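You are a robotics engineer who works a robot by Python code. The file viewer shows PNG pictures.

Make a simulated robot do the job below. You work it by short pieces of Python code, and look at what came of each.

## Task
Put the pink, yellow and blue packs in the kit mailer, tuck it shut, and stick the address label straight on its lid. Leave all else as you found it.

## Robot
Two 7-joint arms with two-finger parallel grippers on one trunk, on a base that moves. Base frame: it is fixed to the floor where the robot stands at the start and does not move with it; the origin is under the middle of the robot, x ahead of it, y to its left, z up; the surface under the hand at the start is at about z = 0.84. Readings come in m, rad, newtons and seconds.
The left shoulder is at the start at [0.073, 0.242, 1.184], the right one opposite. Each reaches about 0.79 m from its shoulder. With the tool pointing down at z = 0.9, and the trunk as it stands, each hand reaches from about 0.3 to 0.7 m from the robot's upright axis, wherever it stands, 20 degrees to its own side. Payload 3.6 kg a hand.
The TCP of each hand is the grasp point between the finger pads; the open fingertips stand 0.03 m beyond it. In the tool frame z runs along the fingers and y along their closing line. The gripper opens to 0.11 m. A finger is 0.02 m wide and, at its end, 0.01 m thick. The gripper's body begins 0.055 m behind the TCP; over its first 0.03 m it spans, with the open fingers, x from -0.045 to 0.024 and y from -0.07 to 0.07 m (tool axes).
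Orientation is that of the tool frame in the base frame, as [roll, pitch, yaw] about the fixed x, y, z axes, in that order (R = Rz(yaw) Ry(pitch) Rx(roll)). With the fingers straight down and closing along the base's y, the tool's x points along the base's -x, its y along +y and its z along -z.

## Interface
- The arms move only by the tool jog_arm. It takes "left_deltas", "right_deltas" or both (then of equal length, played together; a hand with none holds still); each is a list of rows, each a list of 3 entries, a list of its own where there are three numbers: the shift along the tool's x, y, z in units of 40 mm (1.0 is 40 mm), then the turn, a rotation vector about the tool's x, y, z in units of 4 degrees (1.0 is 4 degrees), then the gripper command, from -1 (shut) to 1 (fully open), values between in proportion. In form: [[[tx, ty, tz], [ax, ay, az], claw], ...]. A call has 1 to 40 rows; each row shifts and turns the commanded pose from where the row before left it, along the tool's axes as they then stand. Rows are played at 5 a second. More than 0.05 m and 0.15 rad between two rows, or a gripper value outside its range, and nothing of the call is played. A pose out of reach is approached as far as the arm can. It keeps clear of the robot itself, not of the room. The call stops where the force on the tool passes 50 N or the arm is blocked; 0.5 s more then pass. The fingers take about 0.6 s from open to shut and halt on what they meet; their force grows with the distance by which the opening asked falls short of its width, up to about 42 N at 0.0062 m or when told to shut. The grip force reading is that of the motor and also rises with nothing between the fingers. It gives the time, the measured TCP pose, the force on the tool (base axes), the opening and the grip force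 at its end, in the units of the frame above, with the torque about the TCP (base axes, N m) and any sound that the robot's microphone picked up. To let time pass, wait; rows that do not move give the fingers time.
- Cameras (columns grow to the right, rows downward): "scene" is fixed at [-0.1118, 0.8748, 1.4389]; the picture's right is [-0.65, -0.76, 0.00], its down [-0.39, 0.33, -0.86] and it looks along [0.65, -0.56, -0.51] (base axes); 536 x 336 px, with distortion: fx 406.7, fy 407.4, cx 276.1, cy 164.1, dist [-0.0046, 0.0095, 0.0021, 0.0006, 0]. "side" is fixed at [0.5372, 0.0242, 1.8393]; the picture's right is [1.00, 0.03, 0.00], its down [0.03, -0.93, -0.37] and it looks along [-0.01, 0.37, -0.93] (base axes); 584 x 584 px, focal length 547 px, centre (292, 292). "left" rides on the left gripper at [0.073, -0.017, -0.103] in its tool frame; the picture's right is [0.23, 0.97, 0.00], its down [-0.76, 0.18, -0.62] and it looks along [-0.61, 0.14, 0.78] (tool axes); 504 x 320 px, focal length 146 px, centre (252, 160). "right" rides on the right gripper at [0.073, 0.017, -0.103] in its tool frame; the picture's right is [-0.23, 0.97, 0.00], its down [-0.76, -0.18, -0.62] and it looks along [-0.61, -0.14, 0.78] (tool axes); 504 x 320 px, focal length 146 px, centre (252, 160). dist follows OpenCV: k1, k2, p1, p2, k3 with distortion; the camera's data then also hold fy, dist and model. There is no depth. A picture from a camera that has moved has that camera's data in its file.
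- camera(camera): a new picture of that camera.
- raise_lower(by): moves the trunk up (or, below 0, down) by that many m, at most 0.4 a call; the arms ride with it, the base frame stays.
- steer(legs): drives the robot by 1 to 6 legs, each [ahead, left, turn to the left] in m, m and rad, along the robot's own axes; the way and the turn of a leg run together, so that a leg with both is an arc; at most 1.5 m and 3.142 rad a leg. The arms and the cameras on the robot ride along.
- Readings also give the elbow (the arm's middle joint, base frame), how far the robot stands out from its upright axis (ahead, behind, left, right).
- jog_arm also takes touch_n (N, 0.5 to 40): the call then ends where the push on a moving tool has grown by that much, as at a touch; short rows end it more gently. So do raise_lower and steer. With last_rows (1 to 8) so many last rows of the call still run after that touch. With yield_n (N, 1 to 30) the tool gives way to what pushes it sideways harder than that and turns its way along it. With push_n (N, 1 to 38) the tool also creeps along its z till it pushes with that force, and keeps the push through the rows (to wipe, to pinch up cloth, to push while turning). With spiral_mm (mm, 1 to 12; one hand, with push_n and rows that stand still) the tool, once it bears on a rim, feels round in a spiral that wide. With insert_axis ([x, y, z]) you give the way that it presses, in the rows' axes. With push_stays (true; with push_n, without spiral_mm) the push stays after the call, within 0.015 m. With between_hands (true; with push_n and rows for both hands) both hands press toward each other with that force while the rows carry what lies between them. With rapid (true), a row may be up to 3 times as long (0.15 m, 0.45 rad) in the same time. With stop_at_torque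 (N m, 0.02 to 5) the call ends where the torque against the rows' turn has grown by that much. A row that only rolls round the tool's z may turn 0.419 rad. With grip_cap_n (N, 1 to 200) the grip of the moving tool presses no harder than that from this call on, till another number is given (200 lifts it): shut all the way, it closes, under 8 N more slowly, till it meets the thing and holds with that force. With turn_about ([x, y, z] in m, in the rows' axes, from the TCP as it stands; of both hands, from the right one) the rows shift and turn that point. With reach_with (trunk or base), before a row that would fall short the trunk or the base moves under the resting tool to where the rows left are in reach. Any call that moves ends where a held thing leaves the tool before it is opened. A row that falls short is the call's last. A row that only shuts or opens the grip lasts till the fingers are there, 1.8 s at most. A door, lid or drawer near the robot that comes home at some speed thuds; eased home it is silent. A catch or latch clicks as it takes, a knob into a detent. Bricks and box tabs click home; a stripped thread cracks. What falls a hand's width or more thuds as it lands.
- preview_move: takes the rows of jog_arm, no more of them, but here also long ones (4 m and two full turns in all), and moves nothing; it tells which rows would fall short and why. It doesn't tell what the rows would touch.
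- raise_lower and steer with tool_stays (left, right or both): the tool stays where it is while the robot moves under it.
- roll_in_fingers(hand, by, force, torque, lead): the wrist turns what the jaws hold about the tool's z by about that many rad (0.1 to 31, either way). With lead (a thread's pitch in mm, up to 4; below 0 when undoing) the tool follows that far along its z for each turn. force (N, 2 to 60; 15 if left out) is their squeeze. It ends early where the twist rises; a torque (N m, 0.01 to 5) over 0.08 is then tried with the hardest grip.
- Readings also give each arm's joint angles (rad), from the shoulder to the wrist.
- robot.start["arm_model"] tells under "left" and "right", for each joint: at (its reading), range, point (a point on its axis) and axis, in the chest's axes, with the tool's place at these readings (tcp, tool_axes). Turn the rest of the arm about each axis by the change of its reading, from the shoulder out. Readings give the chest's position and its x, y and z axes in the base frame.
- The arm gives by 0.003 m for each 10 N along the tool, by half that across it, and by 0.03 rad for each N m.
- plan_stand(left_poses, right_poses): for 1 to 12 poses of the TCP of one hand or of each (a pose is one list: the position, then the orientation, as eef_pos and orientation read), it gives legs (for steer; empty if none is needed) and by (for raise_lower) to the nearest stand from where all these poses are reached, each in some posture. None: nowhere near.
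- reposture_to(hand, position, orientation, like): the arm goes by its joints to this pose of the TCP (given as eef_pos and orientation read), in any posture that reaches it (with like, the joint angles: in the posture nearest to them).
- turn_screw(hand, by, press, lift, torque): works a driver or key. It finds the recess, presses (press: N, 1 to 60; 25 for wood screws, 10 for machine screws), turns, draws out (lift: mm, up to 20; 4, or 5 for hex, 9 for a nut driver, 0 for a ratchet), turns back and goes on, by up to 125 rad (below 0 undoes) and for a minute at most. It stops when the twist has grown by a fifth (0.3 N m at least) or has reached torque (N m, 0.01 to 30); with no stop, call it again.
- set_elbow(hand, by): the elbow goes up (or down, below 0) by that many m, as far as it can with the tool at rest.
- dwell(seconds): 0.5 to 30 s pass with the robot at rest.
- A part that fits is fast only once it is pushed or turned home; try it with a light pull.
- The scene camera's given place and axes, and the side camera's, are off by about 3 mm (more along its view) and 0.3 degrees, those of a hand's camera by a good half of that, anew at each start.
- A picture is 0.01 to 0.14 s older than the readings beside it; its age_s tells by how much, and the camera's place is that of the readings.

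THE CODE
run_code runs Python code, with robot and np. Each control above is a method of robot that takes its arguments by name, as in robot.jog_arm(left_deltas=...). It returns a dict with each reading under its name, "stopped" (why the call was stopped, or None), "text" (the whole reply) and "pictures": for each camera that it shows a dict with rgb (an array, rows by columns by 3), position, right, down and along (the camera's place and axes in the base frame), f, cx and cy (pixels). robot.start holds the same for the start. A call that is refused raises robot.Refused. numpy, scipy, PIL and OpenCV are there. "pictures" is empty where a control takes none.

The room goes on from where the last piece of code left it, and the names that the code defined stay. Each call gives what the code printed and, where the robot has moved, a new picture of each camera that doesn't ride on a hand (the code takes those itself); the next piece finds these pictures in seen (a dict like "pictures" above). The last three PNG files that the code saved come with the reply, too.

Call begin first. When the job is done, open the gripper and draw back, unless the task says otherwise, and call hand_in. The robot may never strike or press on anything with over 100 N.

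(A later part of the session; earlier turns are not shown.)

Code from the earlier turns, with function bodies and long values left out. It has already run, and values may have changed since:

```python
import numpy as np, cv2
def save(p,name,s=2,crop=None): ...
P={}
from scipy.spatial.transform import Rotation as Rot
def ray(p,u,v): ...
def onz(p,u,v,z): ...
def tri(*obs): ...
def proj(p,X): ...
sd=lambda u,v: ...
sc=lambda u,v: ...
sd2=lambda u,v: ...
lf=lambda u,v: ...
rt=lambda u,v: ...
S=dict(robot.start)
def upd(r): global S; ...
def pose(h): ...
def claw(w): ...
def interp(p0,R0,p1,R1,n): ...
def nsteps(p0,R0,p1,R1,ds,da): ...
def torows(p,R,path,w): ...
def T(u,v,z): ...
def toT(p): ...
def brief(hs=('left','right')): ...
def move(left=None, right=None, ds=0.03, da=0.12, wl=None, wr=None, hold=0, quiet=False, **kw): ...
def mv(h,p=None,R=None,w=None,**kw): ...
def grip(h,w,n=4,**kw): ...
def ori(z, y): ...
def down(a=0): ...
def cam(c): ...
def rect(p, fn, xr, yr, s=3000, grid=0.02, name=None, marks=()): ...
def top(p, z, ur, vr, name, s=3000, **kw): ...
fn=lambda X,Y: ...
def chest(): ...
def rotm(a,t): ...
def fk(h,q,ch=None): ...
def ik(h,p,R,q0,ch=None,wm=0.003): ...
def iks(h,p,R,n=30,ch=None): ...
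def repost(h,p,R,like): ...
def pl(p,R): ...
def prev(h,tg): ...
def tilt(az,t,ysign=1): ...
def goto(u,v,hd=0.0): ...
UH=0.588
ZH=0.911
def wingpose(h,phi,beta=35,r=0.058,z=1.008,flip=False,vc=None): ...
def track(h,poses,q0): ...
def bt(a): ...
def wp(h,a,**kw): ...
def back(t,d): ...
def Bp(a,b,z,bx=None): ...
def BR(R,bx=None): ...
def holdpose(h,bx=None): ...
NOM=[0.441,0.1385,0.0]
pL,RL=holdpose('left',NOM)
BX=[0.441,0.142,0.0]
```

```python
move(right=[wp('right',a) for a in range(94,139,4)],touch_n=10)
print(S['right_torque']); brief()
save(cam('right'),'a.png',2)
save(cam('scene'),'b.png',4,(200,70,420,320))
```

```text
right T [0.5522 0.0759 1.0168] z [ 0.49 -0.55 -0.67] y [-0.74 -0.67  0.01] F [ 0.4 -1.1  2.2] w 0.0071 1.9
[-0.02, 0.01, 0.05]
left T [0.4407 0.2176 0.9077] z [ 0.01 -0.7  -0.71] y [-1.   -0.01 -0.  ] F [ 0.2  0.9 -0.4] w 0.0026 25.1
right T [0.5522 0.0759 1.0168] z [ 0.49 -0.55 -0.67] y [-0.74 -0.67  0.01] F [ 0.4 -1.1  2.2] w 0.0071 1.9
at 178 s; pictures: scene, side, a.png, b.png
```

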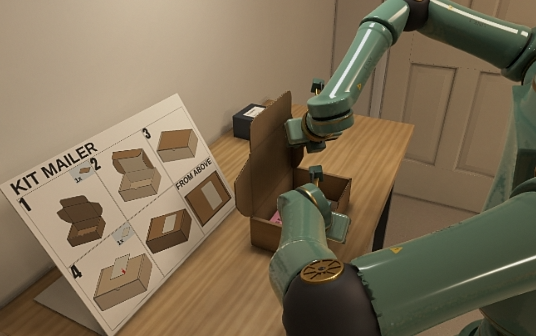

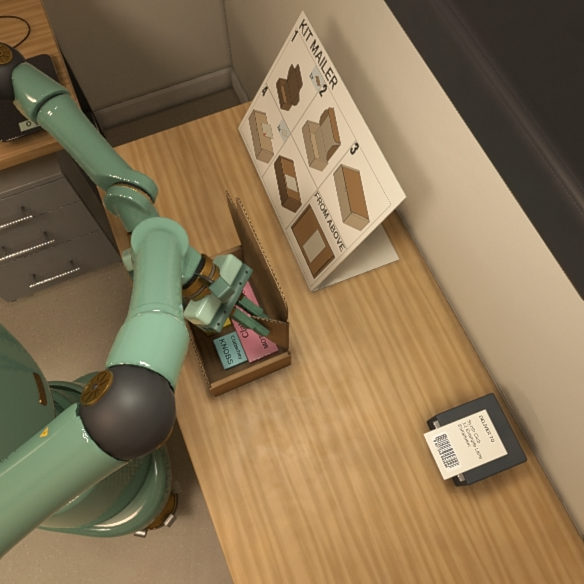

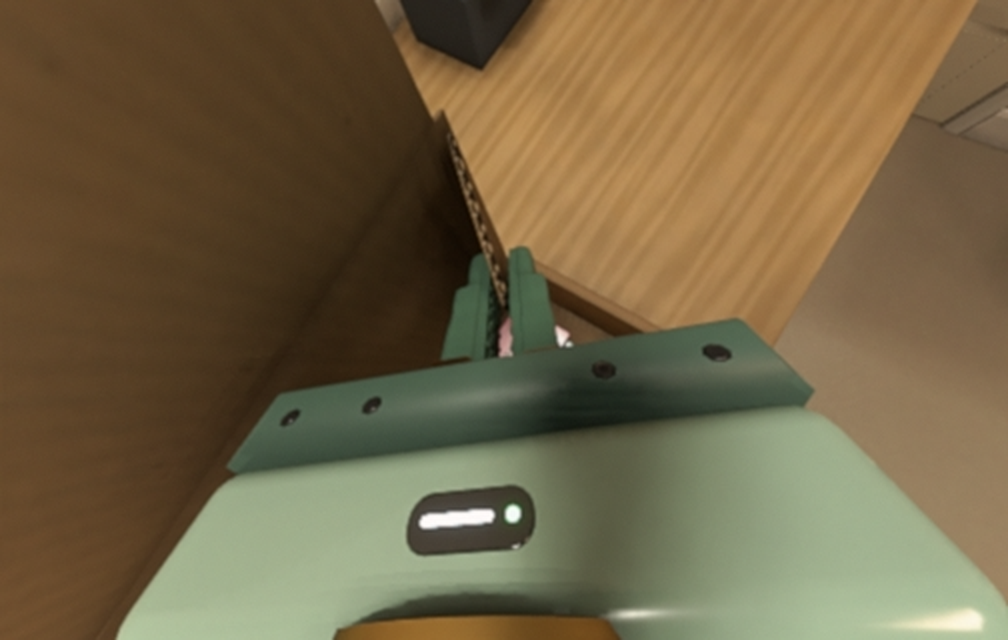

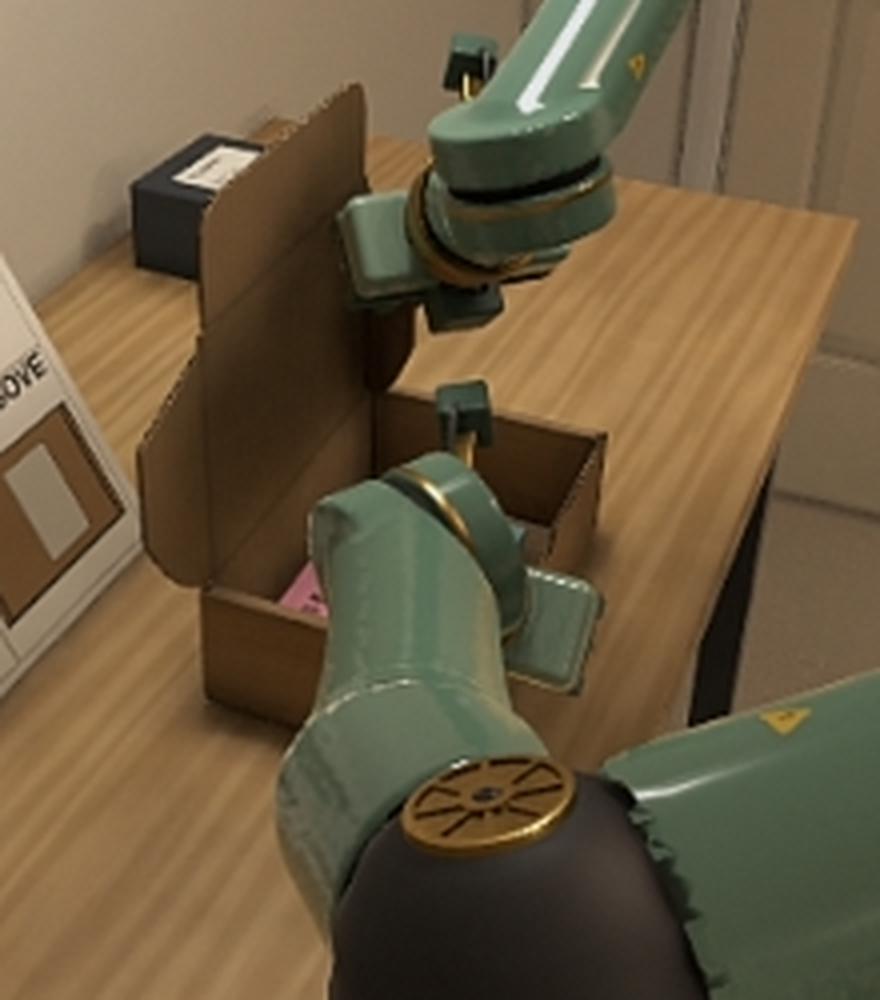

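```python
robot.dwell(seconds=2)
move(right=[wp('right',a) for a in range(134,113,-4)],wr=0.03)
grip('right',0.05)
save(cam('right'),'a.png',2)
move(right=[back(wp('right',105),0.02),back(wp('right',95),0.07)],hold=2)
save(cam('right'),'b.png',2)
top(P['right'],1.03,(0.48,0.64),(-0.04,0.14),'c.png',s=4000)
```

```text
right T [0.5355 0.0591 1.0137] z [ 0.6  -0.26 -0.76] y [-0.41 -0.91 -0.01] F [ 0.3 -1.1  0.4] w 0.0298 0.1
right T [0.5358 0.0596 1.0136] z [ 0.59 -0.26 -0.76] y [-0.41 -0.91 -0.01] F [ 0.4 -0.6  0.2] w 0.0499 0.0
right T [0.4931 0.0444 1.0738] z [ 0.56 -0.05 -0.83] y [-0.08 -1.   -0.  ] F [-0.2  0.3  0.2] w 0.0499 0.0
at 184 s; pictures: scene, side, a.png, b.png, c.png
```

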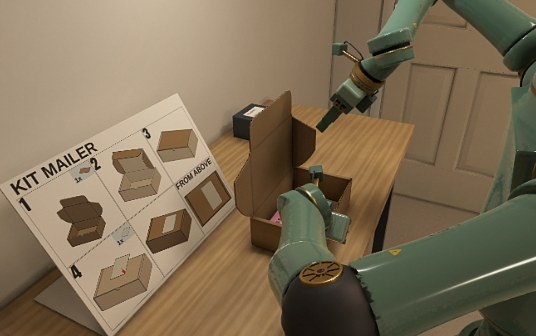

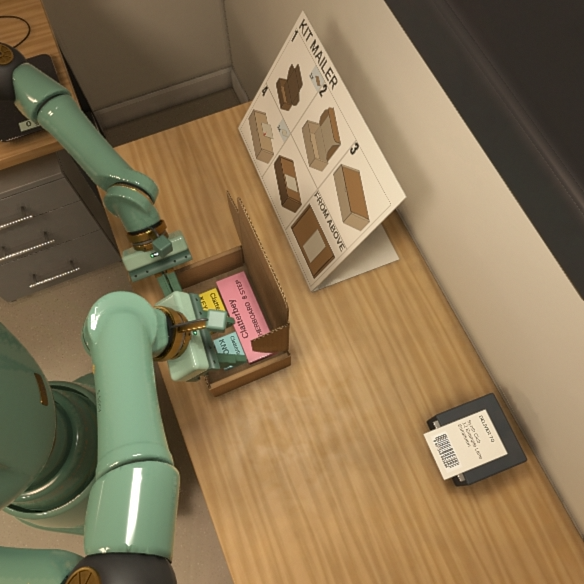

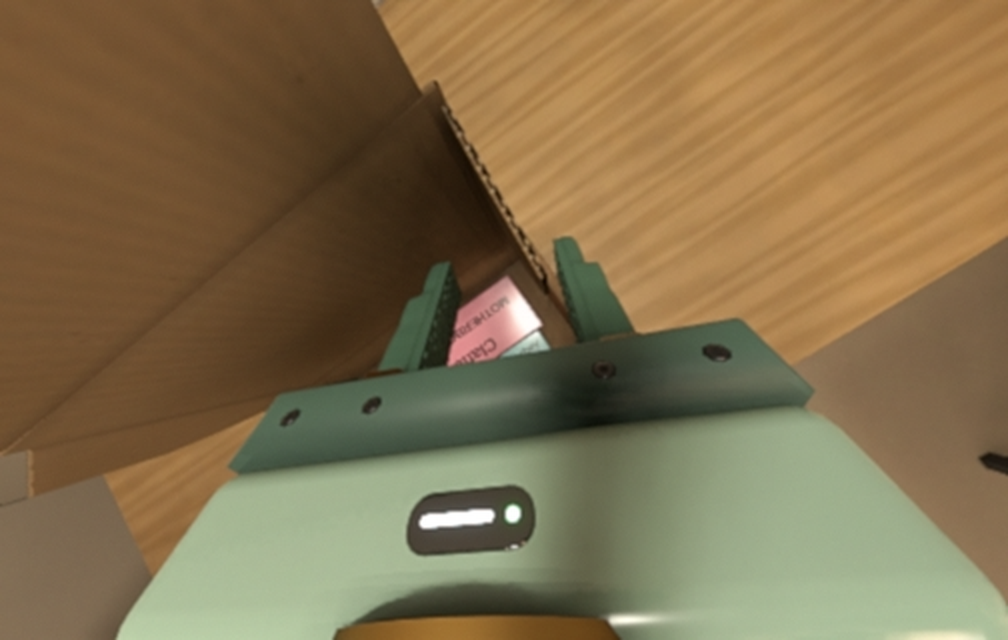

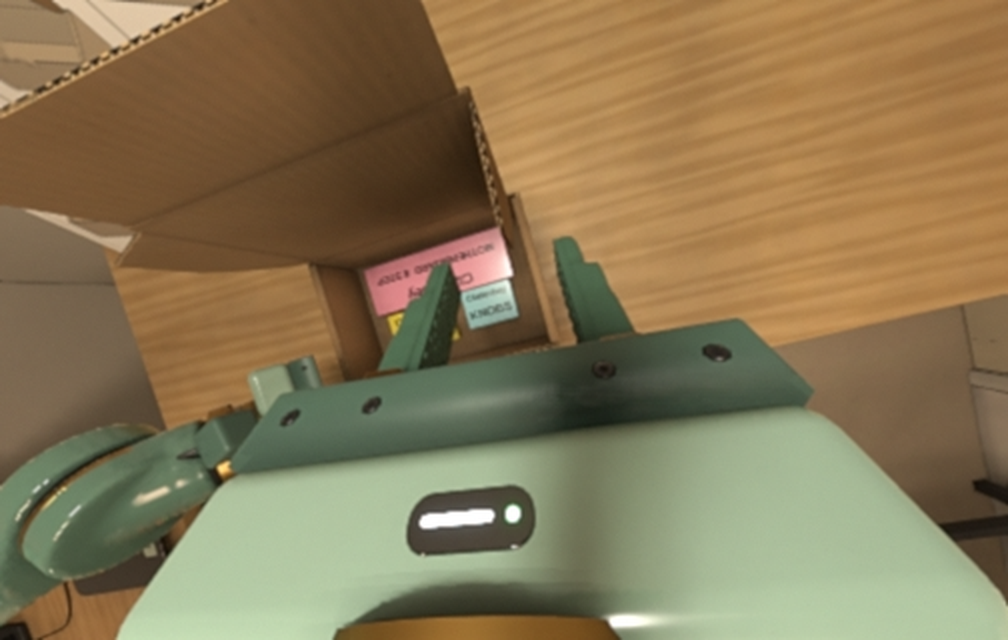

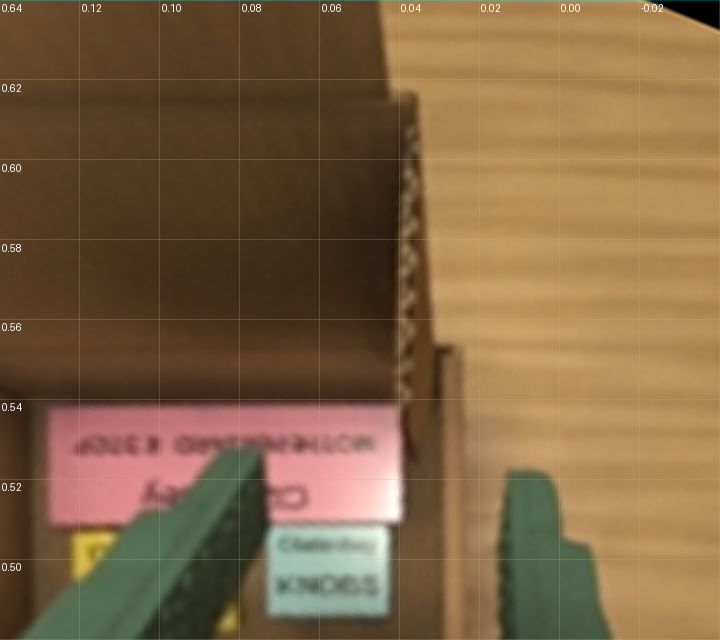

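```python
upd(robot.dwell(seconds=20))
top(cam('right'),1.03,(0.48,0.64),(-0.04,0.14),'c.png',s=4000)
```

```text
at 204 s; pictures: scene, side, c.png
```

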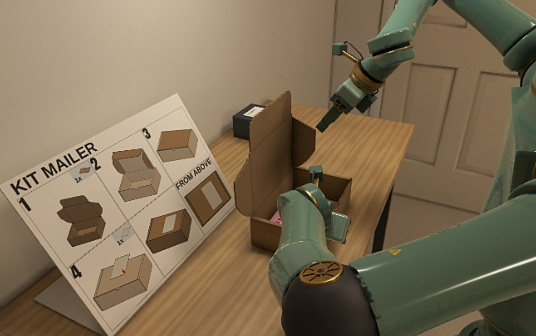

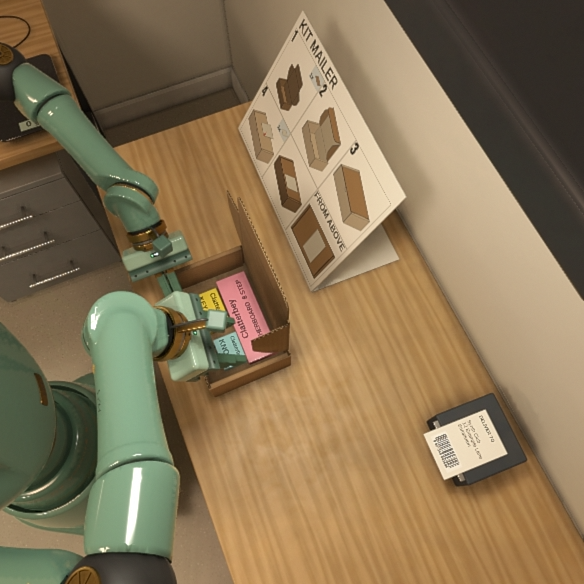

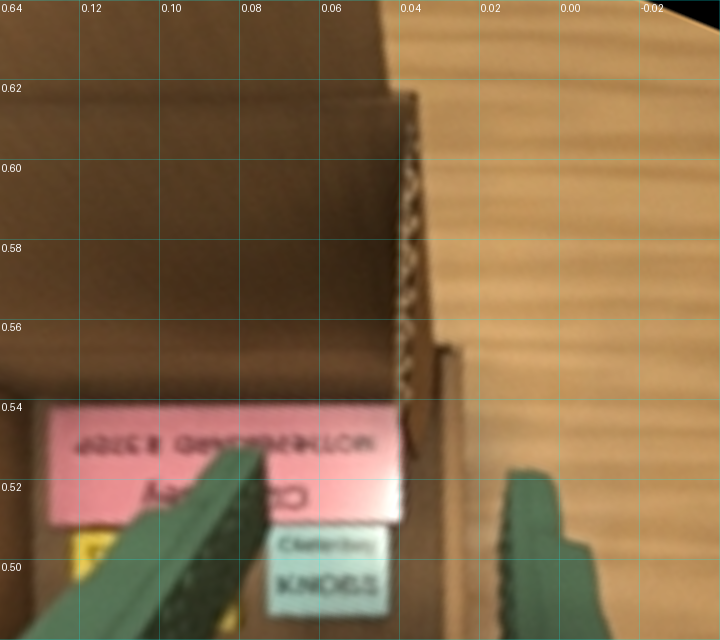

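```python
track('right',[back(holdpose('right'),0.07),holdpose('right')],S['right_joint angles'])
move(right=[(T(0.44,-0.03,1.06),wp('right',45)[1]),back(holdpose('right'),0.07)],wr=0.035,hold=1)
move(right=holdpose('right'),ds=0.006,touch_n=3)
save(cam('right'),'a.png',2)
grip('right',0.0,n=3,grip_cap_n=30); brief(('left',))
grip('left',0.03)
move(left=back(holdpose('left'),0.08))
move(left=[(T(0.50,0.37,1.08),wp('left',10)[1]),back(wp('left',0),0.09),back(wp('left',0),0.05)],hold=1)
save(cam('left'),'b.png',2)
```

```text
[ 1.24  1.   -1.31  2.05 -1.65  1.07 -1.03] e 0.0000 m 0.47 [ 0.26 -0.35  1.1 ]
[ 1.2   0.85 -1.41  1.98 -1.78  0.95 -0.9 ] e 0.0000 m 0.54 [ 0.29 -0.32  1.08]
right T [0.4408 0.014  0.956 ] z [ 0.    0.71 -0.71] y [1. 0. 0.] F [0.1 0.5 0.6] w 0.0352 0.0
right T [0.4396 0.0657 0.9076] z [ 0.    0.7  -0.71] y [1. 0. 0.] F [ 0.4  0.2 -0.3] w 0.0352 0.1
right T [0.4393 0.0643 0.9084] z [ 0.    0.7  -0.71] y [ 1. -0.  0.] F [-1.2 -1.4  2.3] w 0.003 25.8
left T [0.4404 0.2174 0.9076] z [ 0.01 -0.7  -0.71] y [-1. -0. -0.] F [-0.   1.1  0.3] w 0.0026 25.4
left T [0.4409 0.2175 0.9081] z [-0.   -0.71 -0.71] y [-1. -0.  0.] F [-0.3 -0.4  0. ] w 0.0297 0.1
left T [0.4399 0.2768 0.9634] z [ 0.01 -0.71 -0.71] y [-1.   -0.   -0.01] F [ 0.3 -0.3 -0.5] w 0.0297 0.0
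left T [0.5876 0.3349 1.0546] z [-0.   -0.64 -0.77] y [-1.  0.  0.] F [ 0.1 -0.8 -0.3] w 0.0297 0.1
at 218 s; pictures: scene, side, a.png, b.png
```

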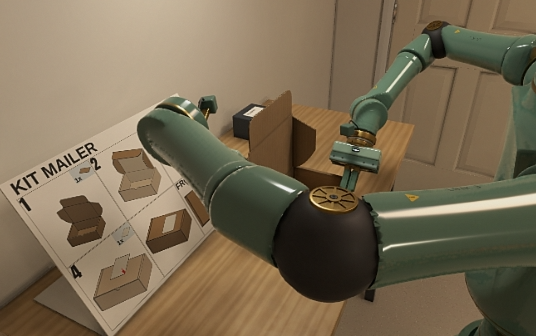

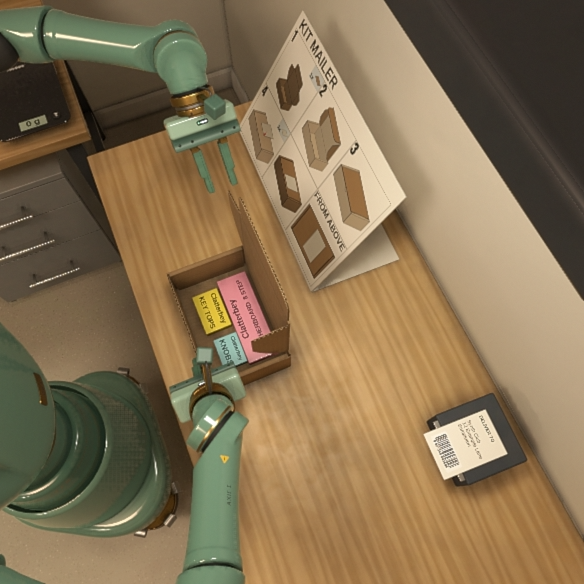

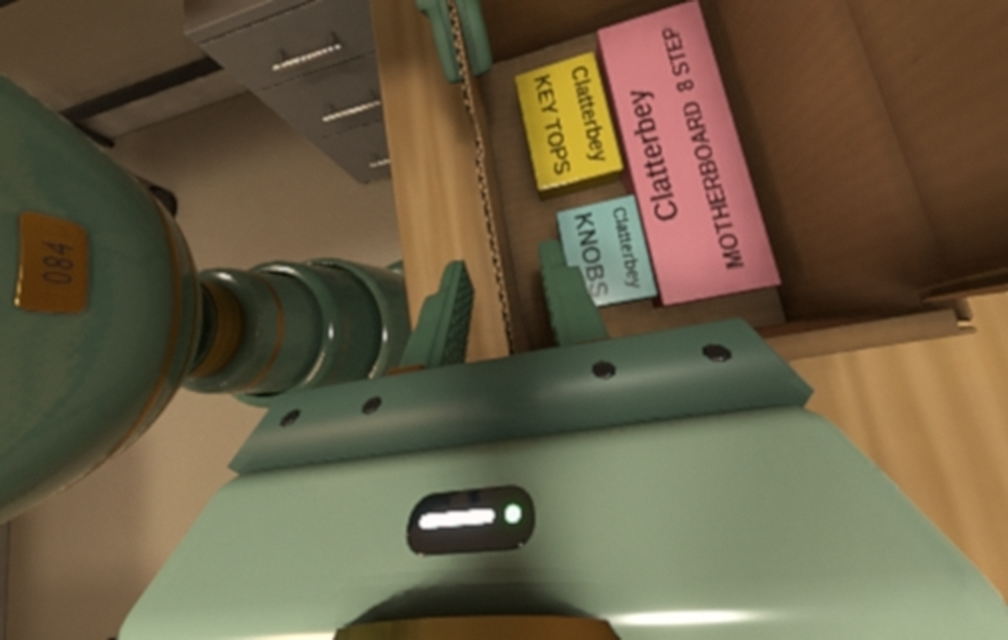

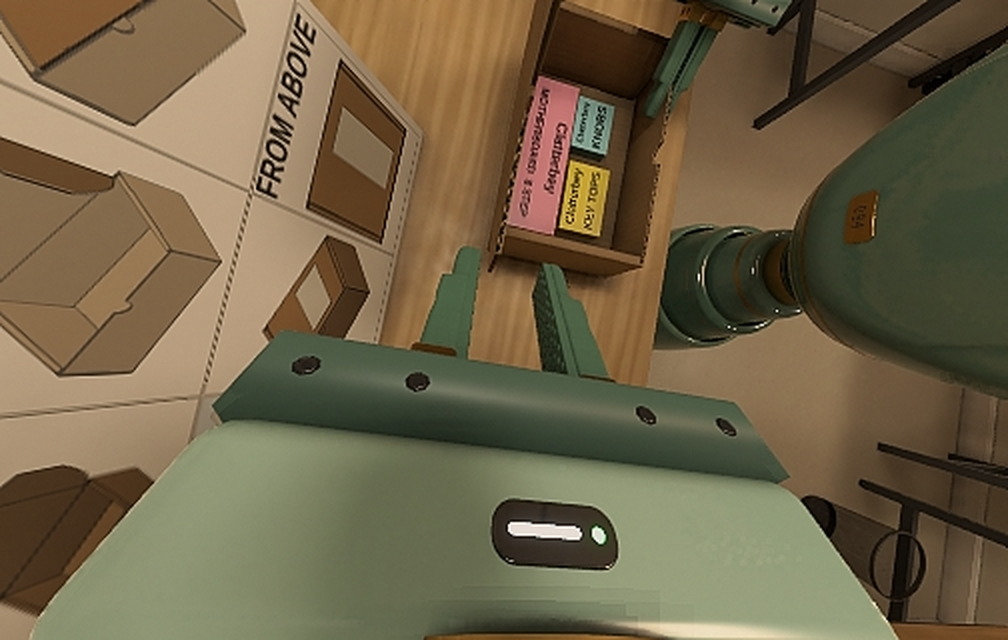

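```python
move(left=wp('left',0),ds=0.006,touch_n=3)
if not S['stopped']:
    grip('left',0.007)
    move(left=[wp('left',a) for a in range(2,91,4)],touch_n=10)
    save(cam('left'),'a.png',2)
if not S['stopped']:
    move(left=[wp('left',a) for a in range(94,139,4)],touch_n=10)
    save(cam('left'),'b.png',2)
brief()
```

```text
left T [0.5889 0.3045 1.0115] z [ 0.   -0.64 -0.77] y [-1. -0.  0.] F [ 0.3 -0.5 -0.3] w 0.0297 0.1
left T [0.5893 0.3047 1.012 ] z [-0.   -0.64 -0.77] y [-1.  0.  0.] F [-0.4  0.4 -0.3] w 0.0074 0.0
left T [0.5326 0.246  1.0156] z [ 0.54  0.   -0.84] y [ 0.01 -1.    0.  ] F [0.2 1.7 0.2] w 0.0064 1.0
left T [0.5495 0.2065 1.0136] z [ 0.5   0.55 -0.67] y [ 0.74 -0.67 -0.  ] F [-0.1 -0.   1.3] w 0.007 3.2
left T [0.5495 0.2065 1.0136] z [ 0.5   0.55 -0.67] y [ 0.74 -0.67 -0.  ] F [-0.1 -0.   1.3] w 0.007 3.2
right T [0.4402 0.0649 0.908 ] z [ 0.01  0.7  -0.71] y [ 1.   -0.01  0.  ] F [-0.9 -0.7  2. ] w 0.003 25.6
at 230 s; pictures: scene, side, a.png, b.png
```

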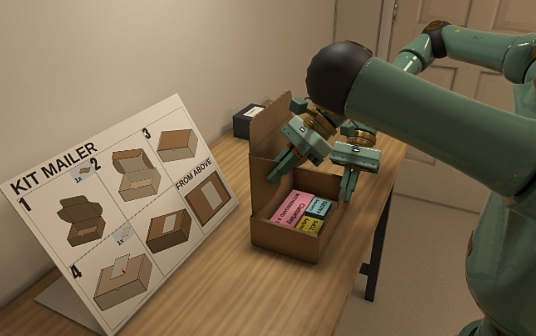

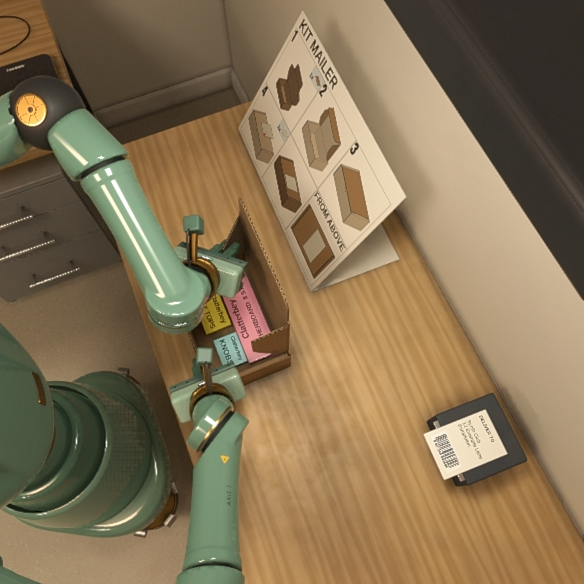

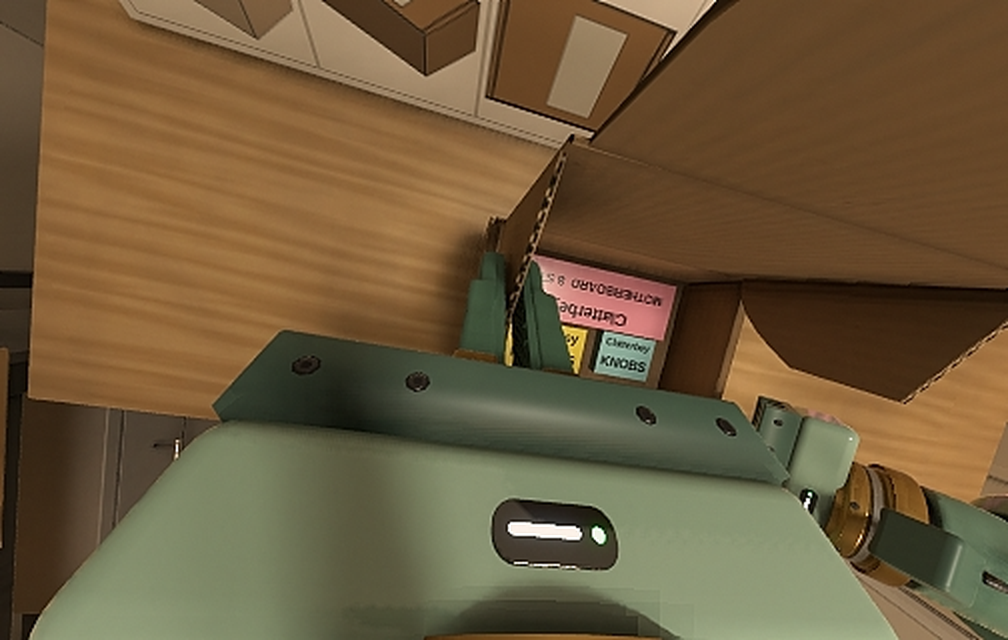

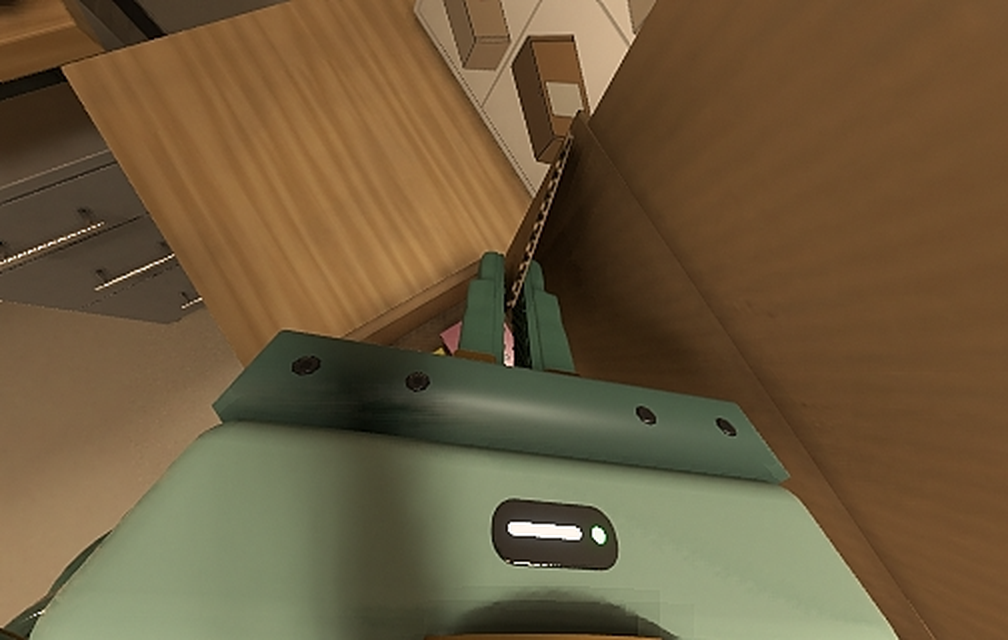

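```python
robot.dwell(seconds=2)
move(left=[wp('left',a) for a in range(134,113,-4)],wl=0.03)
grip('left',0.05)
move(left=[back(wp('left',105),0.02),back(wp('left',95),0.07)],hold=2)
save(cam('left'),'b.png',2)
top(P['left'],1.03,(0.48,0.64),(0.16,0.34),'c.png',s=4000)
print(toT(P['left']['position']))
save(cam('scene'),'a.png',4,(200,70,420,320))
```

```text
left T [0.5367 0.2249 1.0161] z [ 0.59  0.27 -0.76] y [ 0.41 -0.91 -0.  ] F [-0.7  0.1  0.5] w 0.0301 0.0
left T [0.5366 0.2244 1.016 ] z [ 0.59  0.27 -0.76] y [ 0.41 -0.91 -0.  ] F [-0.8  0.7  0.4] w 0.0501 0.0
left T [0.4923 0.2383 1.073 ] z [ 0.55  0.05 -0.83] y [ 0.09 -1.    0.  ] F [0.2 0.9 0. ] w 0.0501 0.0
[0.4941 0.2564 1.1996]
at 236 s; pictures: scene, side, b.png, c.png, a.png
```

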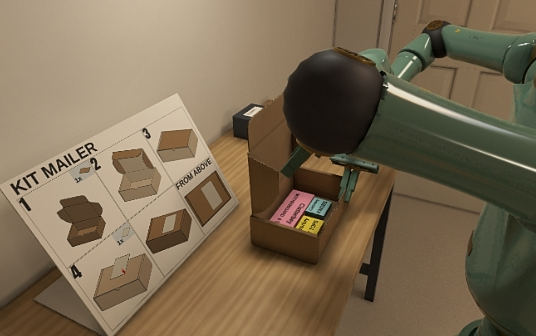

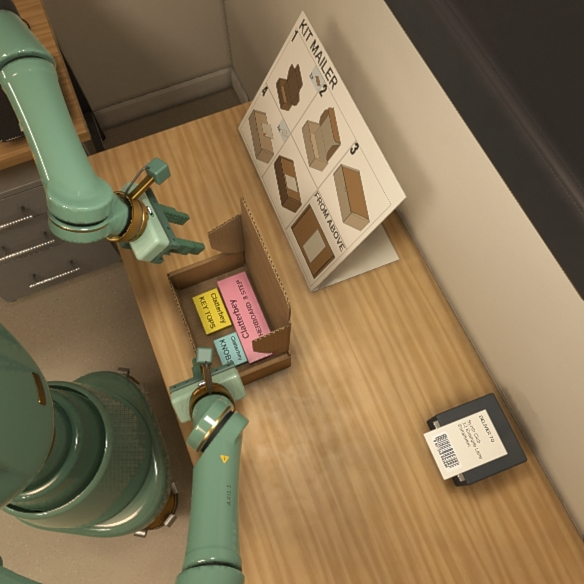

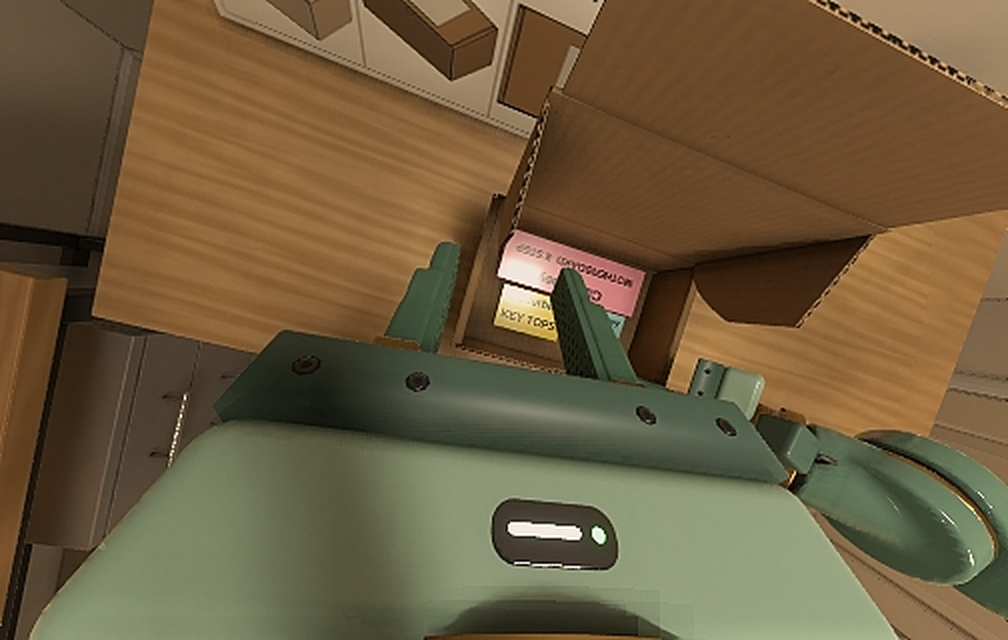

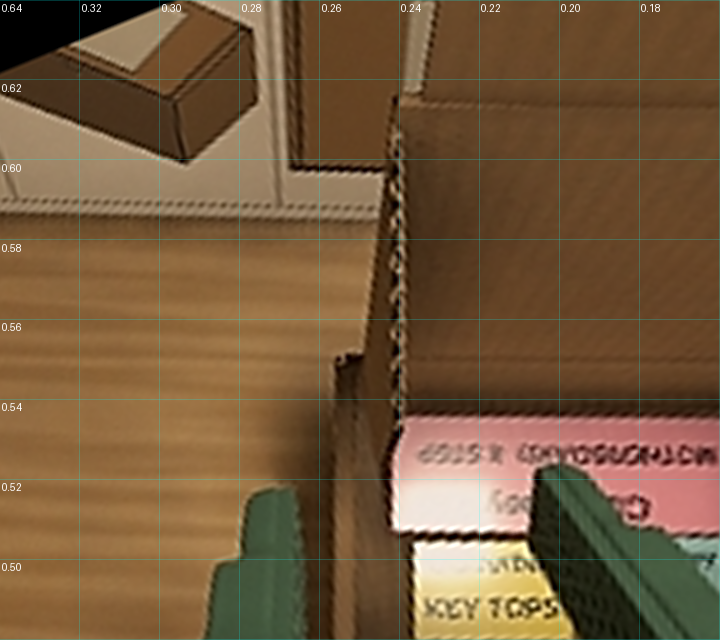

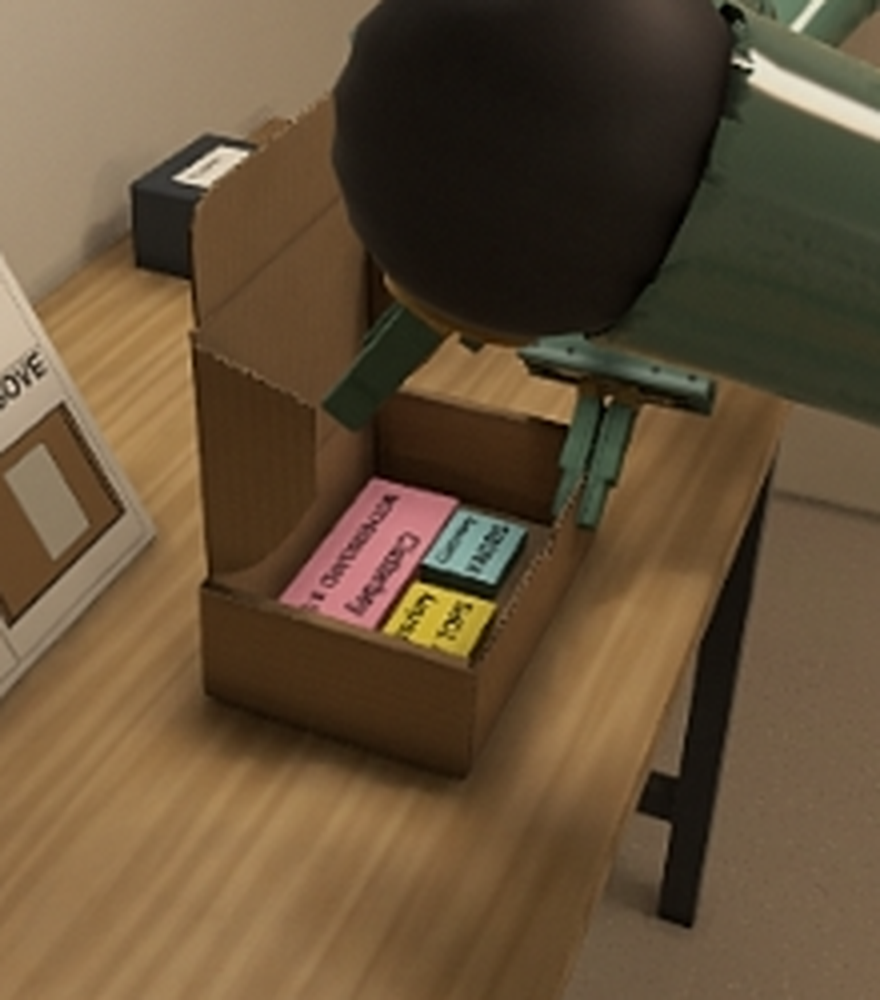

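```python
LL=0.144;FL=0.063
def flappose(alpha,lean=25,v=0.165,r=0.06,theta=92,camleft=False):
    th=np.radians(theta);a=np.radians(theta-alpha);l=np.radians(lean)
    cr=np.array([UH-LL*np.cos(th),v,ZH+LL*np.sin(th)])
    d=np.array([-np.cos(a),0,np.sin(a)]);ev=np.array([0,1.,0])
    zt=-d*np.cos(l)-ev*np.sin(l); xt=d*np.sin(l)-ev*np.cos(l)
    if camleft: xt=-xt
    return T(*(cr+d*r)),ori(zt,np.cross(zt,xt))
for cl in (False,True):
    print(cl); track('left',[flappose(a,camleft=cl) for a in (0,20,40,60,80,100)],S['left_joint angles'])
print(S['left_joint angles'])
```

```text
False
[ 1.89  0.29 -1.56  1.14 -1.63  1.66 -1.21] e 0.0000 m 0.69 [0.39 0.44 1.25]
[ 1.91  0.46 -1.58  1.6  -1.85  1.32 -0.85] e 0.0000 m 0.86 [0.38 0.5  1.25]
[ 1.95  0.55 -1.7   1.94 -2.29  1.12 -0.44] e 0.0000 m 0.57 [0.36 0.52 1.25]
[ 2.11  0.51 -2.02  2.14 -2.86  1.06  0.07] e 0.0075 m 0.00 [0.36 0.51 1.29]
[ 2.68 -0.36 -2.57  2.14 -2.86  1.16  1.03] e 0.0678 m 0.00 [0.27 0.26 1.41]
[ 2.58 -0.4  -2.55  2.09 -2.86  1.42  0.83] e 0.1089 m 0.00 [0.29 0.25 1.39]
True
[ 1.89  0.29 -1.56  1.14 -1.64  1.66  1.93] e 0.0000 m 0.69 [0.39 0.44 1.25]
[ 1.85  0.46 -1.49  1.6  -1.94  1.4   2.27] e 0.0000 m 0.73 [0.38 0.49 1.23]
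[ 1.68  0.55 -1.38  1.94 -2.47  1.39  2.49] e 0.0001 m 0.39 [0.37 0.52 1.19]
[ 1.95  0.57 -1.84  2.14 -2.86  1.16  3.  ] e 0.0086 m 0.00 [0.36 0.53 1.25]
[ 0.16 -0.39 -0.14  2.14 -2.86  0.99  0.64] e 0.0557 m 0.00 [0.12 0.26 0.9 ]
[ 0.08 -0.38 -0.24  2.1  -2.86  0.65  0.59] e 0.0003 m 0.00 [0.1  0.26 0.9 ]
[2.135, 0.504, -1.869, 2.149, -2.4, 1.663, 1.278]
at 236 s; pictures: none, as the robot has not moved
```

```python
def tracks(h,poses,q0):
    q=np.array(q0);Q=[];E=[];M=[]
    for p,R in poses:
        q,e,m=ik(h,p,R,q);Q.append(q);E.append(e);M.append(m)
    return np.array(Q),max(E),min(M)
for lean in (0,35,50,60):
  for cl in (False,True):
    for q0 in ([1.5,0.5,-1.3,1.3,-1.5,1.6,0],[1.3,0.5,-1.0,1.3,1.8,-1.6,0]):
        Q,e,m=tracks('left',[flappose(a,lean=lean,camleft=cl) for a in range(0,101,12)],q0)
        print(lean,cl,'e %.3f m %.2f jump %.2f'%(e,m,np.abs(np.diff(Q,axis=0)).max()),Q[0].round(1),Q[-1].round(1))
```

```text
0 False e 0.048 m 0.00 jump 0.43 [ 2.   0.  -1.8  0.9 -1.8  2.  -1.4] [ 2.4 -0.4 -2.5  2.  -2.9  1.7  0.7]
0 False e 0.209 m 0.00 jump 0.46 [ 2.1  0.  -1.9  0.9  2.7 -1.9  3. ] [ 3.  -0.4 -2.6  1.9  2.2 -0.4  3. ]
0 True e 0.117 m 0.00 jump 0.37 [ 2.   0.  -1.8  0.9 -1.8  2.   1.7] [ 2.2 -0.2 -2.2  1.9 -2.9  2.   3. ]
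0 True e 0.000 m 0.41 jump 0.80 [ 1.9  0.  -1.4  0.9  2.4 -2.3  0.1] [ 0.7  0.2 -1.1  2.  -0.4 -1.6  0. ]
35 False e 0.029 m 0.00 jump 1.13 [ 1.8  0.4 -1.5  1.2 -1.6  1.5 -1.2] [ 0.2 -0.1 -0.3  2.1 -2.9  0.8 -2.3]
35 False e 0.001 m 0.00 jump 1.71 [ 1.8  0.4 -1.5  1.2  2.5 -1.5  2.8] [ 0.3  0.2 -0.5  2.1  0.4 -0.7  1.8]
35 True e 0.029 m 0.00 jump 1.13 [ 1.8  0.4 -1.5  1.2 -1.5  1.5  2. ] [ 0.2 -0.1 -0.3  2.1 -2.9  0.8  0.8]
35 True e 0.000 m 0.31 jump 0.41 [ 1.6  0.3 -1.   1.2  2.2 -1.9 -0.1] [ 0.7  0.5 -0.9  2.1 -0.1 -0.7 -0.4]
50 False e 0.000 m 0.21 jump 0.39 [ 1.7  0.5 -1.3  1.3 -1.4  1.4 -1.2] [ 0.5  0.4 -0.5  2.1 -2.5  0.6 -2. ]
50 False e 0.000 m 0.27 jump 0.75 [ 1.6  0.5 -1.3  1.3  2.5 -1.4  2.7] [ 0.5  0.4 -0.6  2.1  0.9 -0.6  1.5]
50 True e 0.000 m 0.21 jump 0.38 [ 1.7  0.5 -1.4  1.3 -1.4  1.3  1.9] [ 0.4  0.3 -0.4  2.1 -2.4  0.7  1. ]
50 True e 0.000 m 0.40 jump 0.37 [ 1.4  0.3 -0.8  1.3  2.2 -1.8 -0.2] [ 0.7  0.6 -0.9  2.1  0.2 -0.3 -0.8]
60 False e 0.000 m 0.50 jump 0.29 [ 1.6  0.5 -1.2  1.3 -1.3  1.3 -1.3] [ 0.8  0.7 -0.9  2.  -2.   0.2 -1.9]
60 False e 0.000 m 0.34 jump 0.40 [ 1.5  0.5 -1.1  1.3  2.4 -1.3  2.7] [ 0.8  0.6 -0.9  2.   1.3 -0.3  1.3]
60 True e 0.000 m 0.50 jump 0.33 [ 1.6  0.5 -1.3  1.3 -1.2  1.2  1.9] [ 0.7  0.6 -0.8  2.  -2.   0.4  1. ]
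60 True e 0.000 m 0.50 jump 0.56 [ 1.3  0.3 -0.6  1.3  2.2 -1.7 -0.2] [ 1.   0.7 -1.2  2.   0.3 -0.1 -0.9]
at 236 s; pictures: none, as the robot has not moved
```

```python
fp=lambda a,**k:flappose(a,**{**dict(lean=57,v=0.20,r=0.054,theta=93),**k})
move(left=[(T(0.49,0.28,1.15),wp('left',45)[1]),(back(fp(0),0.10)[0]+[0,0,0.02],fp(0)[1]),back(fp(0),0.07)],wl=0.035,hold=1)
save(cam('left'),'a.png',2)
prev('left',[fp(a) for a in range(0,101,10)])
```

```text
left T [0.6014 0.2607 1.1466] z [-0.02 -0.84 -0.54] y [-1.   -0.    0.04] F [ 0.6 -0.1  0.3] w 0.0347 0.1
every row is in reach
at 241 s; pictures: scene, side, a.png
```

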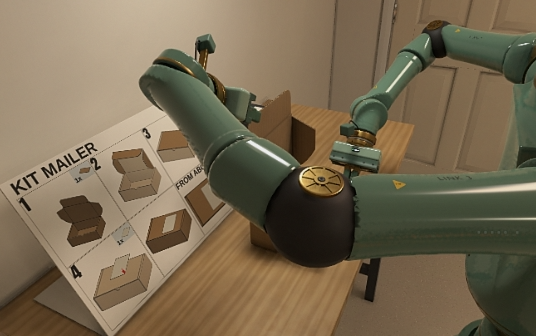

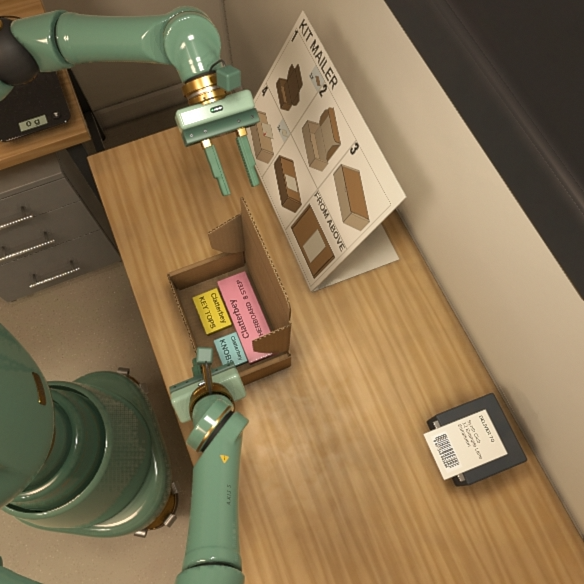

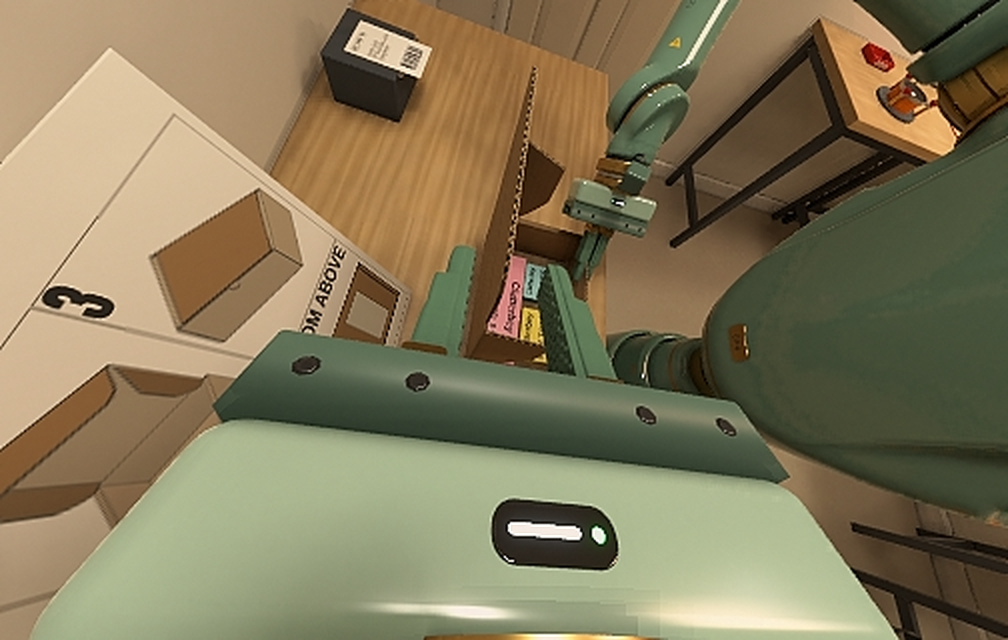

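```python
move(left=fp(0),ds=0.006,touch_n=3)
if not S['stopped']:
    grip('left',0.007)
    move(left=[fp(a) for a in range(4,57,4)],touch_n=10)
    save(cam('left'),'a.png',2)
brief(); print(S['left_torque'],S['left_joint angles'])
```

```text
left T [0.5975 0.1995 1.1095] z [-0.03 -0.84 -0.54] y [-1.    0.    0.05] F [ 1.1 -0.3  0.7] w 0.0347 0.1
left T [0.5974 0.1992 1.1094] z [-0.03 -0.84 -0.55] y [-1.   -0.    0.06] F [-0.4  0.7 -0.6] w 0.006 0.1
left T [0.5519 0.2001 1.089 ] z [ 0.43 -0.84 -0.32] y [-0.6 -0.  -0.8] F [-1.2  1.2  3.7] w 0.0068 3.6
left T [0.5519 0.2001 1.089 ] z [ 0.43 -0.84 -0.32] y [-0.6 -0.  -0.8] F [-1.2  1.2  3.7] w 0.0068 3.6
right T [0.4402 0.0651 0.9079] z [ 0.01  0.7  -0.71] y [ 1. -0.  0.] F [1.1 0.2 0.8] w 0.003 25.7
[0.02, 0.18, -0.1] [1.55, 0.867, -1.497, 1.963, -1.777, 0.374, -1.108]
at 249 s; pictures: scene, side, a.png
```

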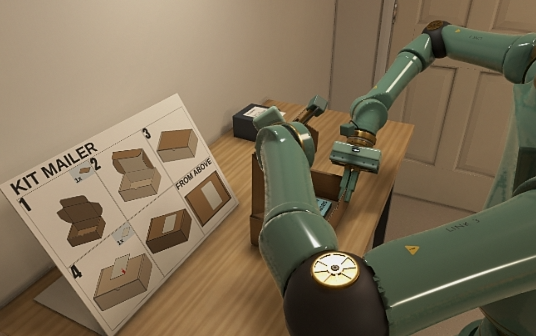

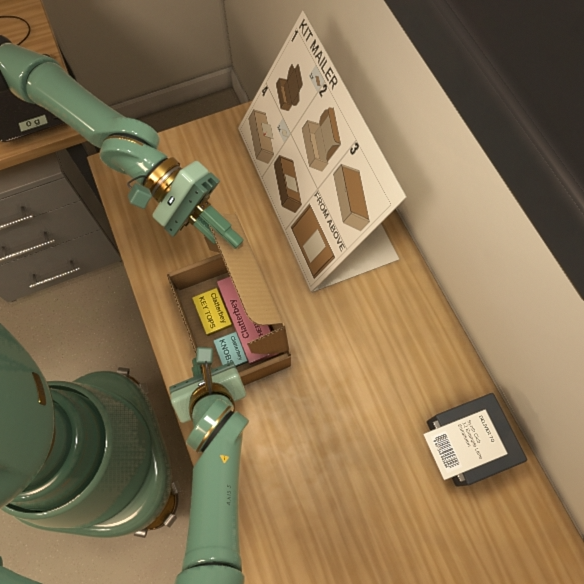

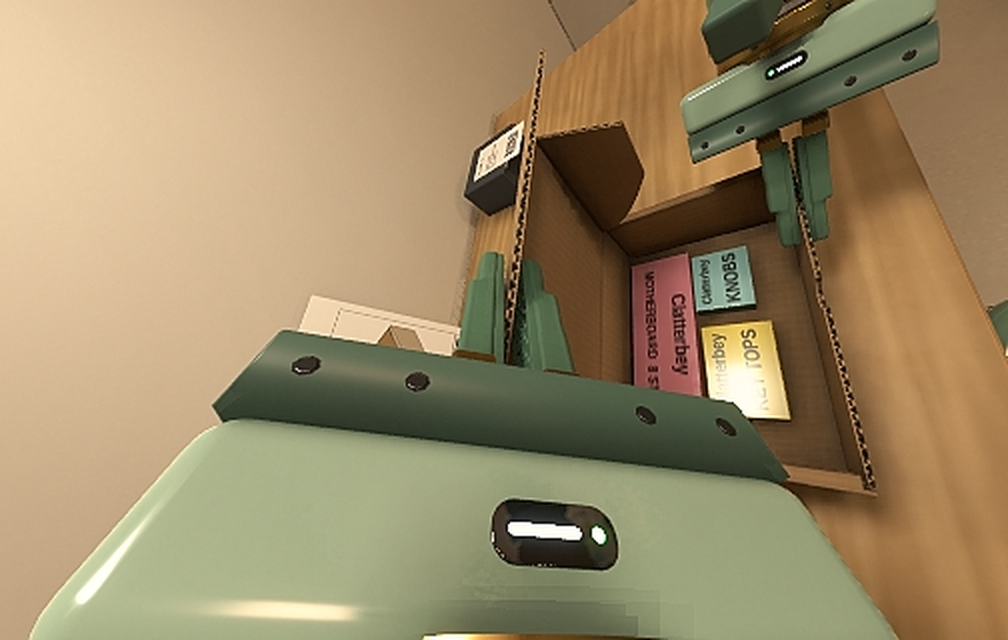

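```python
move(left=[fp(a) for a in range(60,101,4)],touch_n=10)
save(cam('left'),'a.png',2)
brief(); print(S['left_torque'],S['left_joint angles'])
```

```text
left T [0.5428 0.1997 1.0498] z [ 0.54 -0.84  0.07] y [ 0.13 -0.   -0.99] F [-1.4  3.2  7.4] w 0.0069 4.1
left T [0.5428 0.1997 1.0498] z [ 0.54 -0.84  0.07] y [ 0.13 -0.   -0.99] F [-1.4  3.2  7.4] w 0.0069 4.1
right T [0.4401 0.0651 0.9079] z [ 0.01  0.7  -0.71] y [ 1. -0.  0.] F [ 1.8 -0.2  0.1] w 0.003 25.8
[-0.04, -0.12, 0.02] [0.899, 0.794, -1.066, 1.962, -2.733, 0.012, -1.072]
at 252 s; pictures: scene, side, a.png
```

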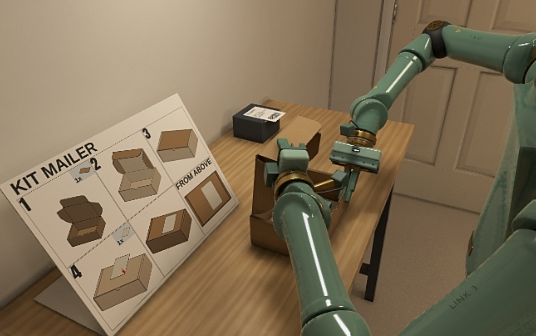

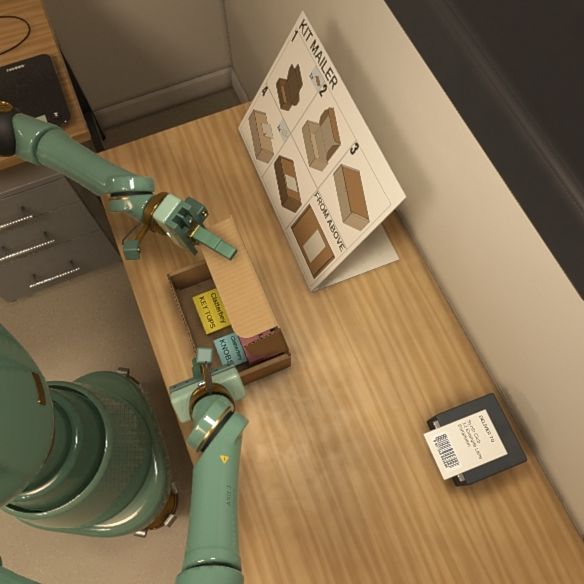

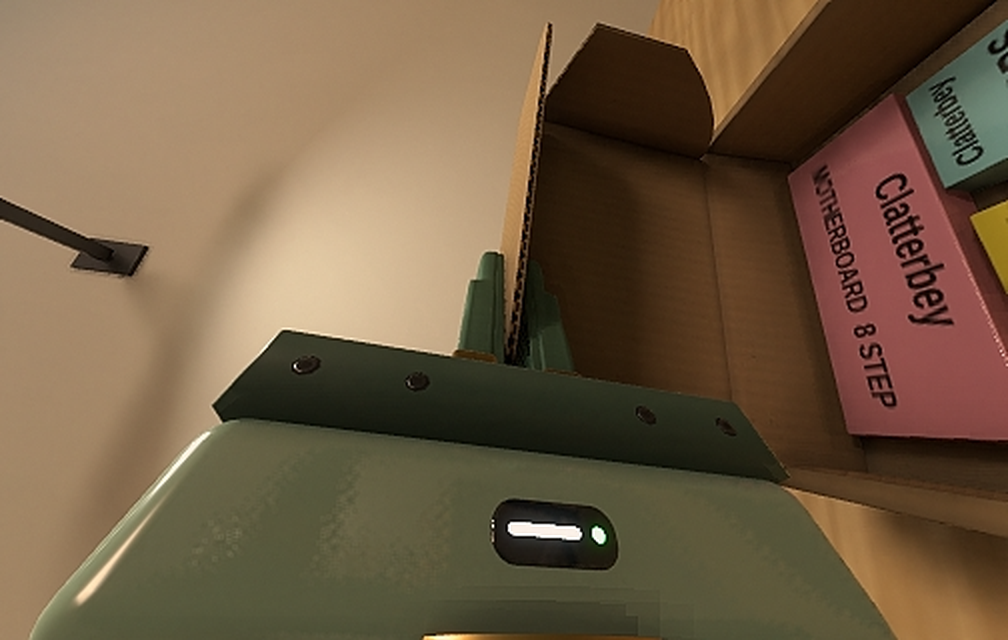

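```python
move(left=[fp(a) for a in range(96,75,-4)],wl=0.03)
grip('left',0.045)
move(left=[back(fp(70),0.04),back(fp(65),0.10)],hold=2)
save(cam('left'),'a.png',2)
save(cam('scene'),'b.png',4,(200,70,420,320))
save(cam('side'),'c.png',4,(130,170,340,420))
print(S['left_joint angles'])
```

```text
left T [0.5458 0.199  1.066 ] z [ 0.52 -0.83 -0.17] y [-0.3   0.   -0.95] F [ 0.9 -0.7  1. ] w 0.0301 0.7
left T [0.5451 0.1987 1.0661] z [ 0.52 -0.83 -0.17] y [-0.3   0.   -0.95] F [-0.1  0.4  0.6] w 0.0453 0.5
left T [0.4997 0.2845 1.1051] z [ 0.48 -0.84 -0.25] y [-0.47 -0.   -0.88] F [-0.1  0.   0.3] w 0.0452 0.1
[1.225, 1.196, -1.11, 2.206, -1.587, 0.422, -1.501]
at 257 s; pictures: scene, side, a.png, b.png, c.png
```

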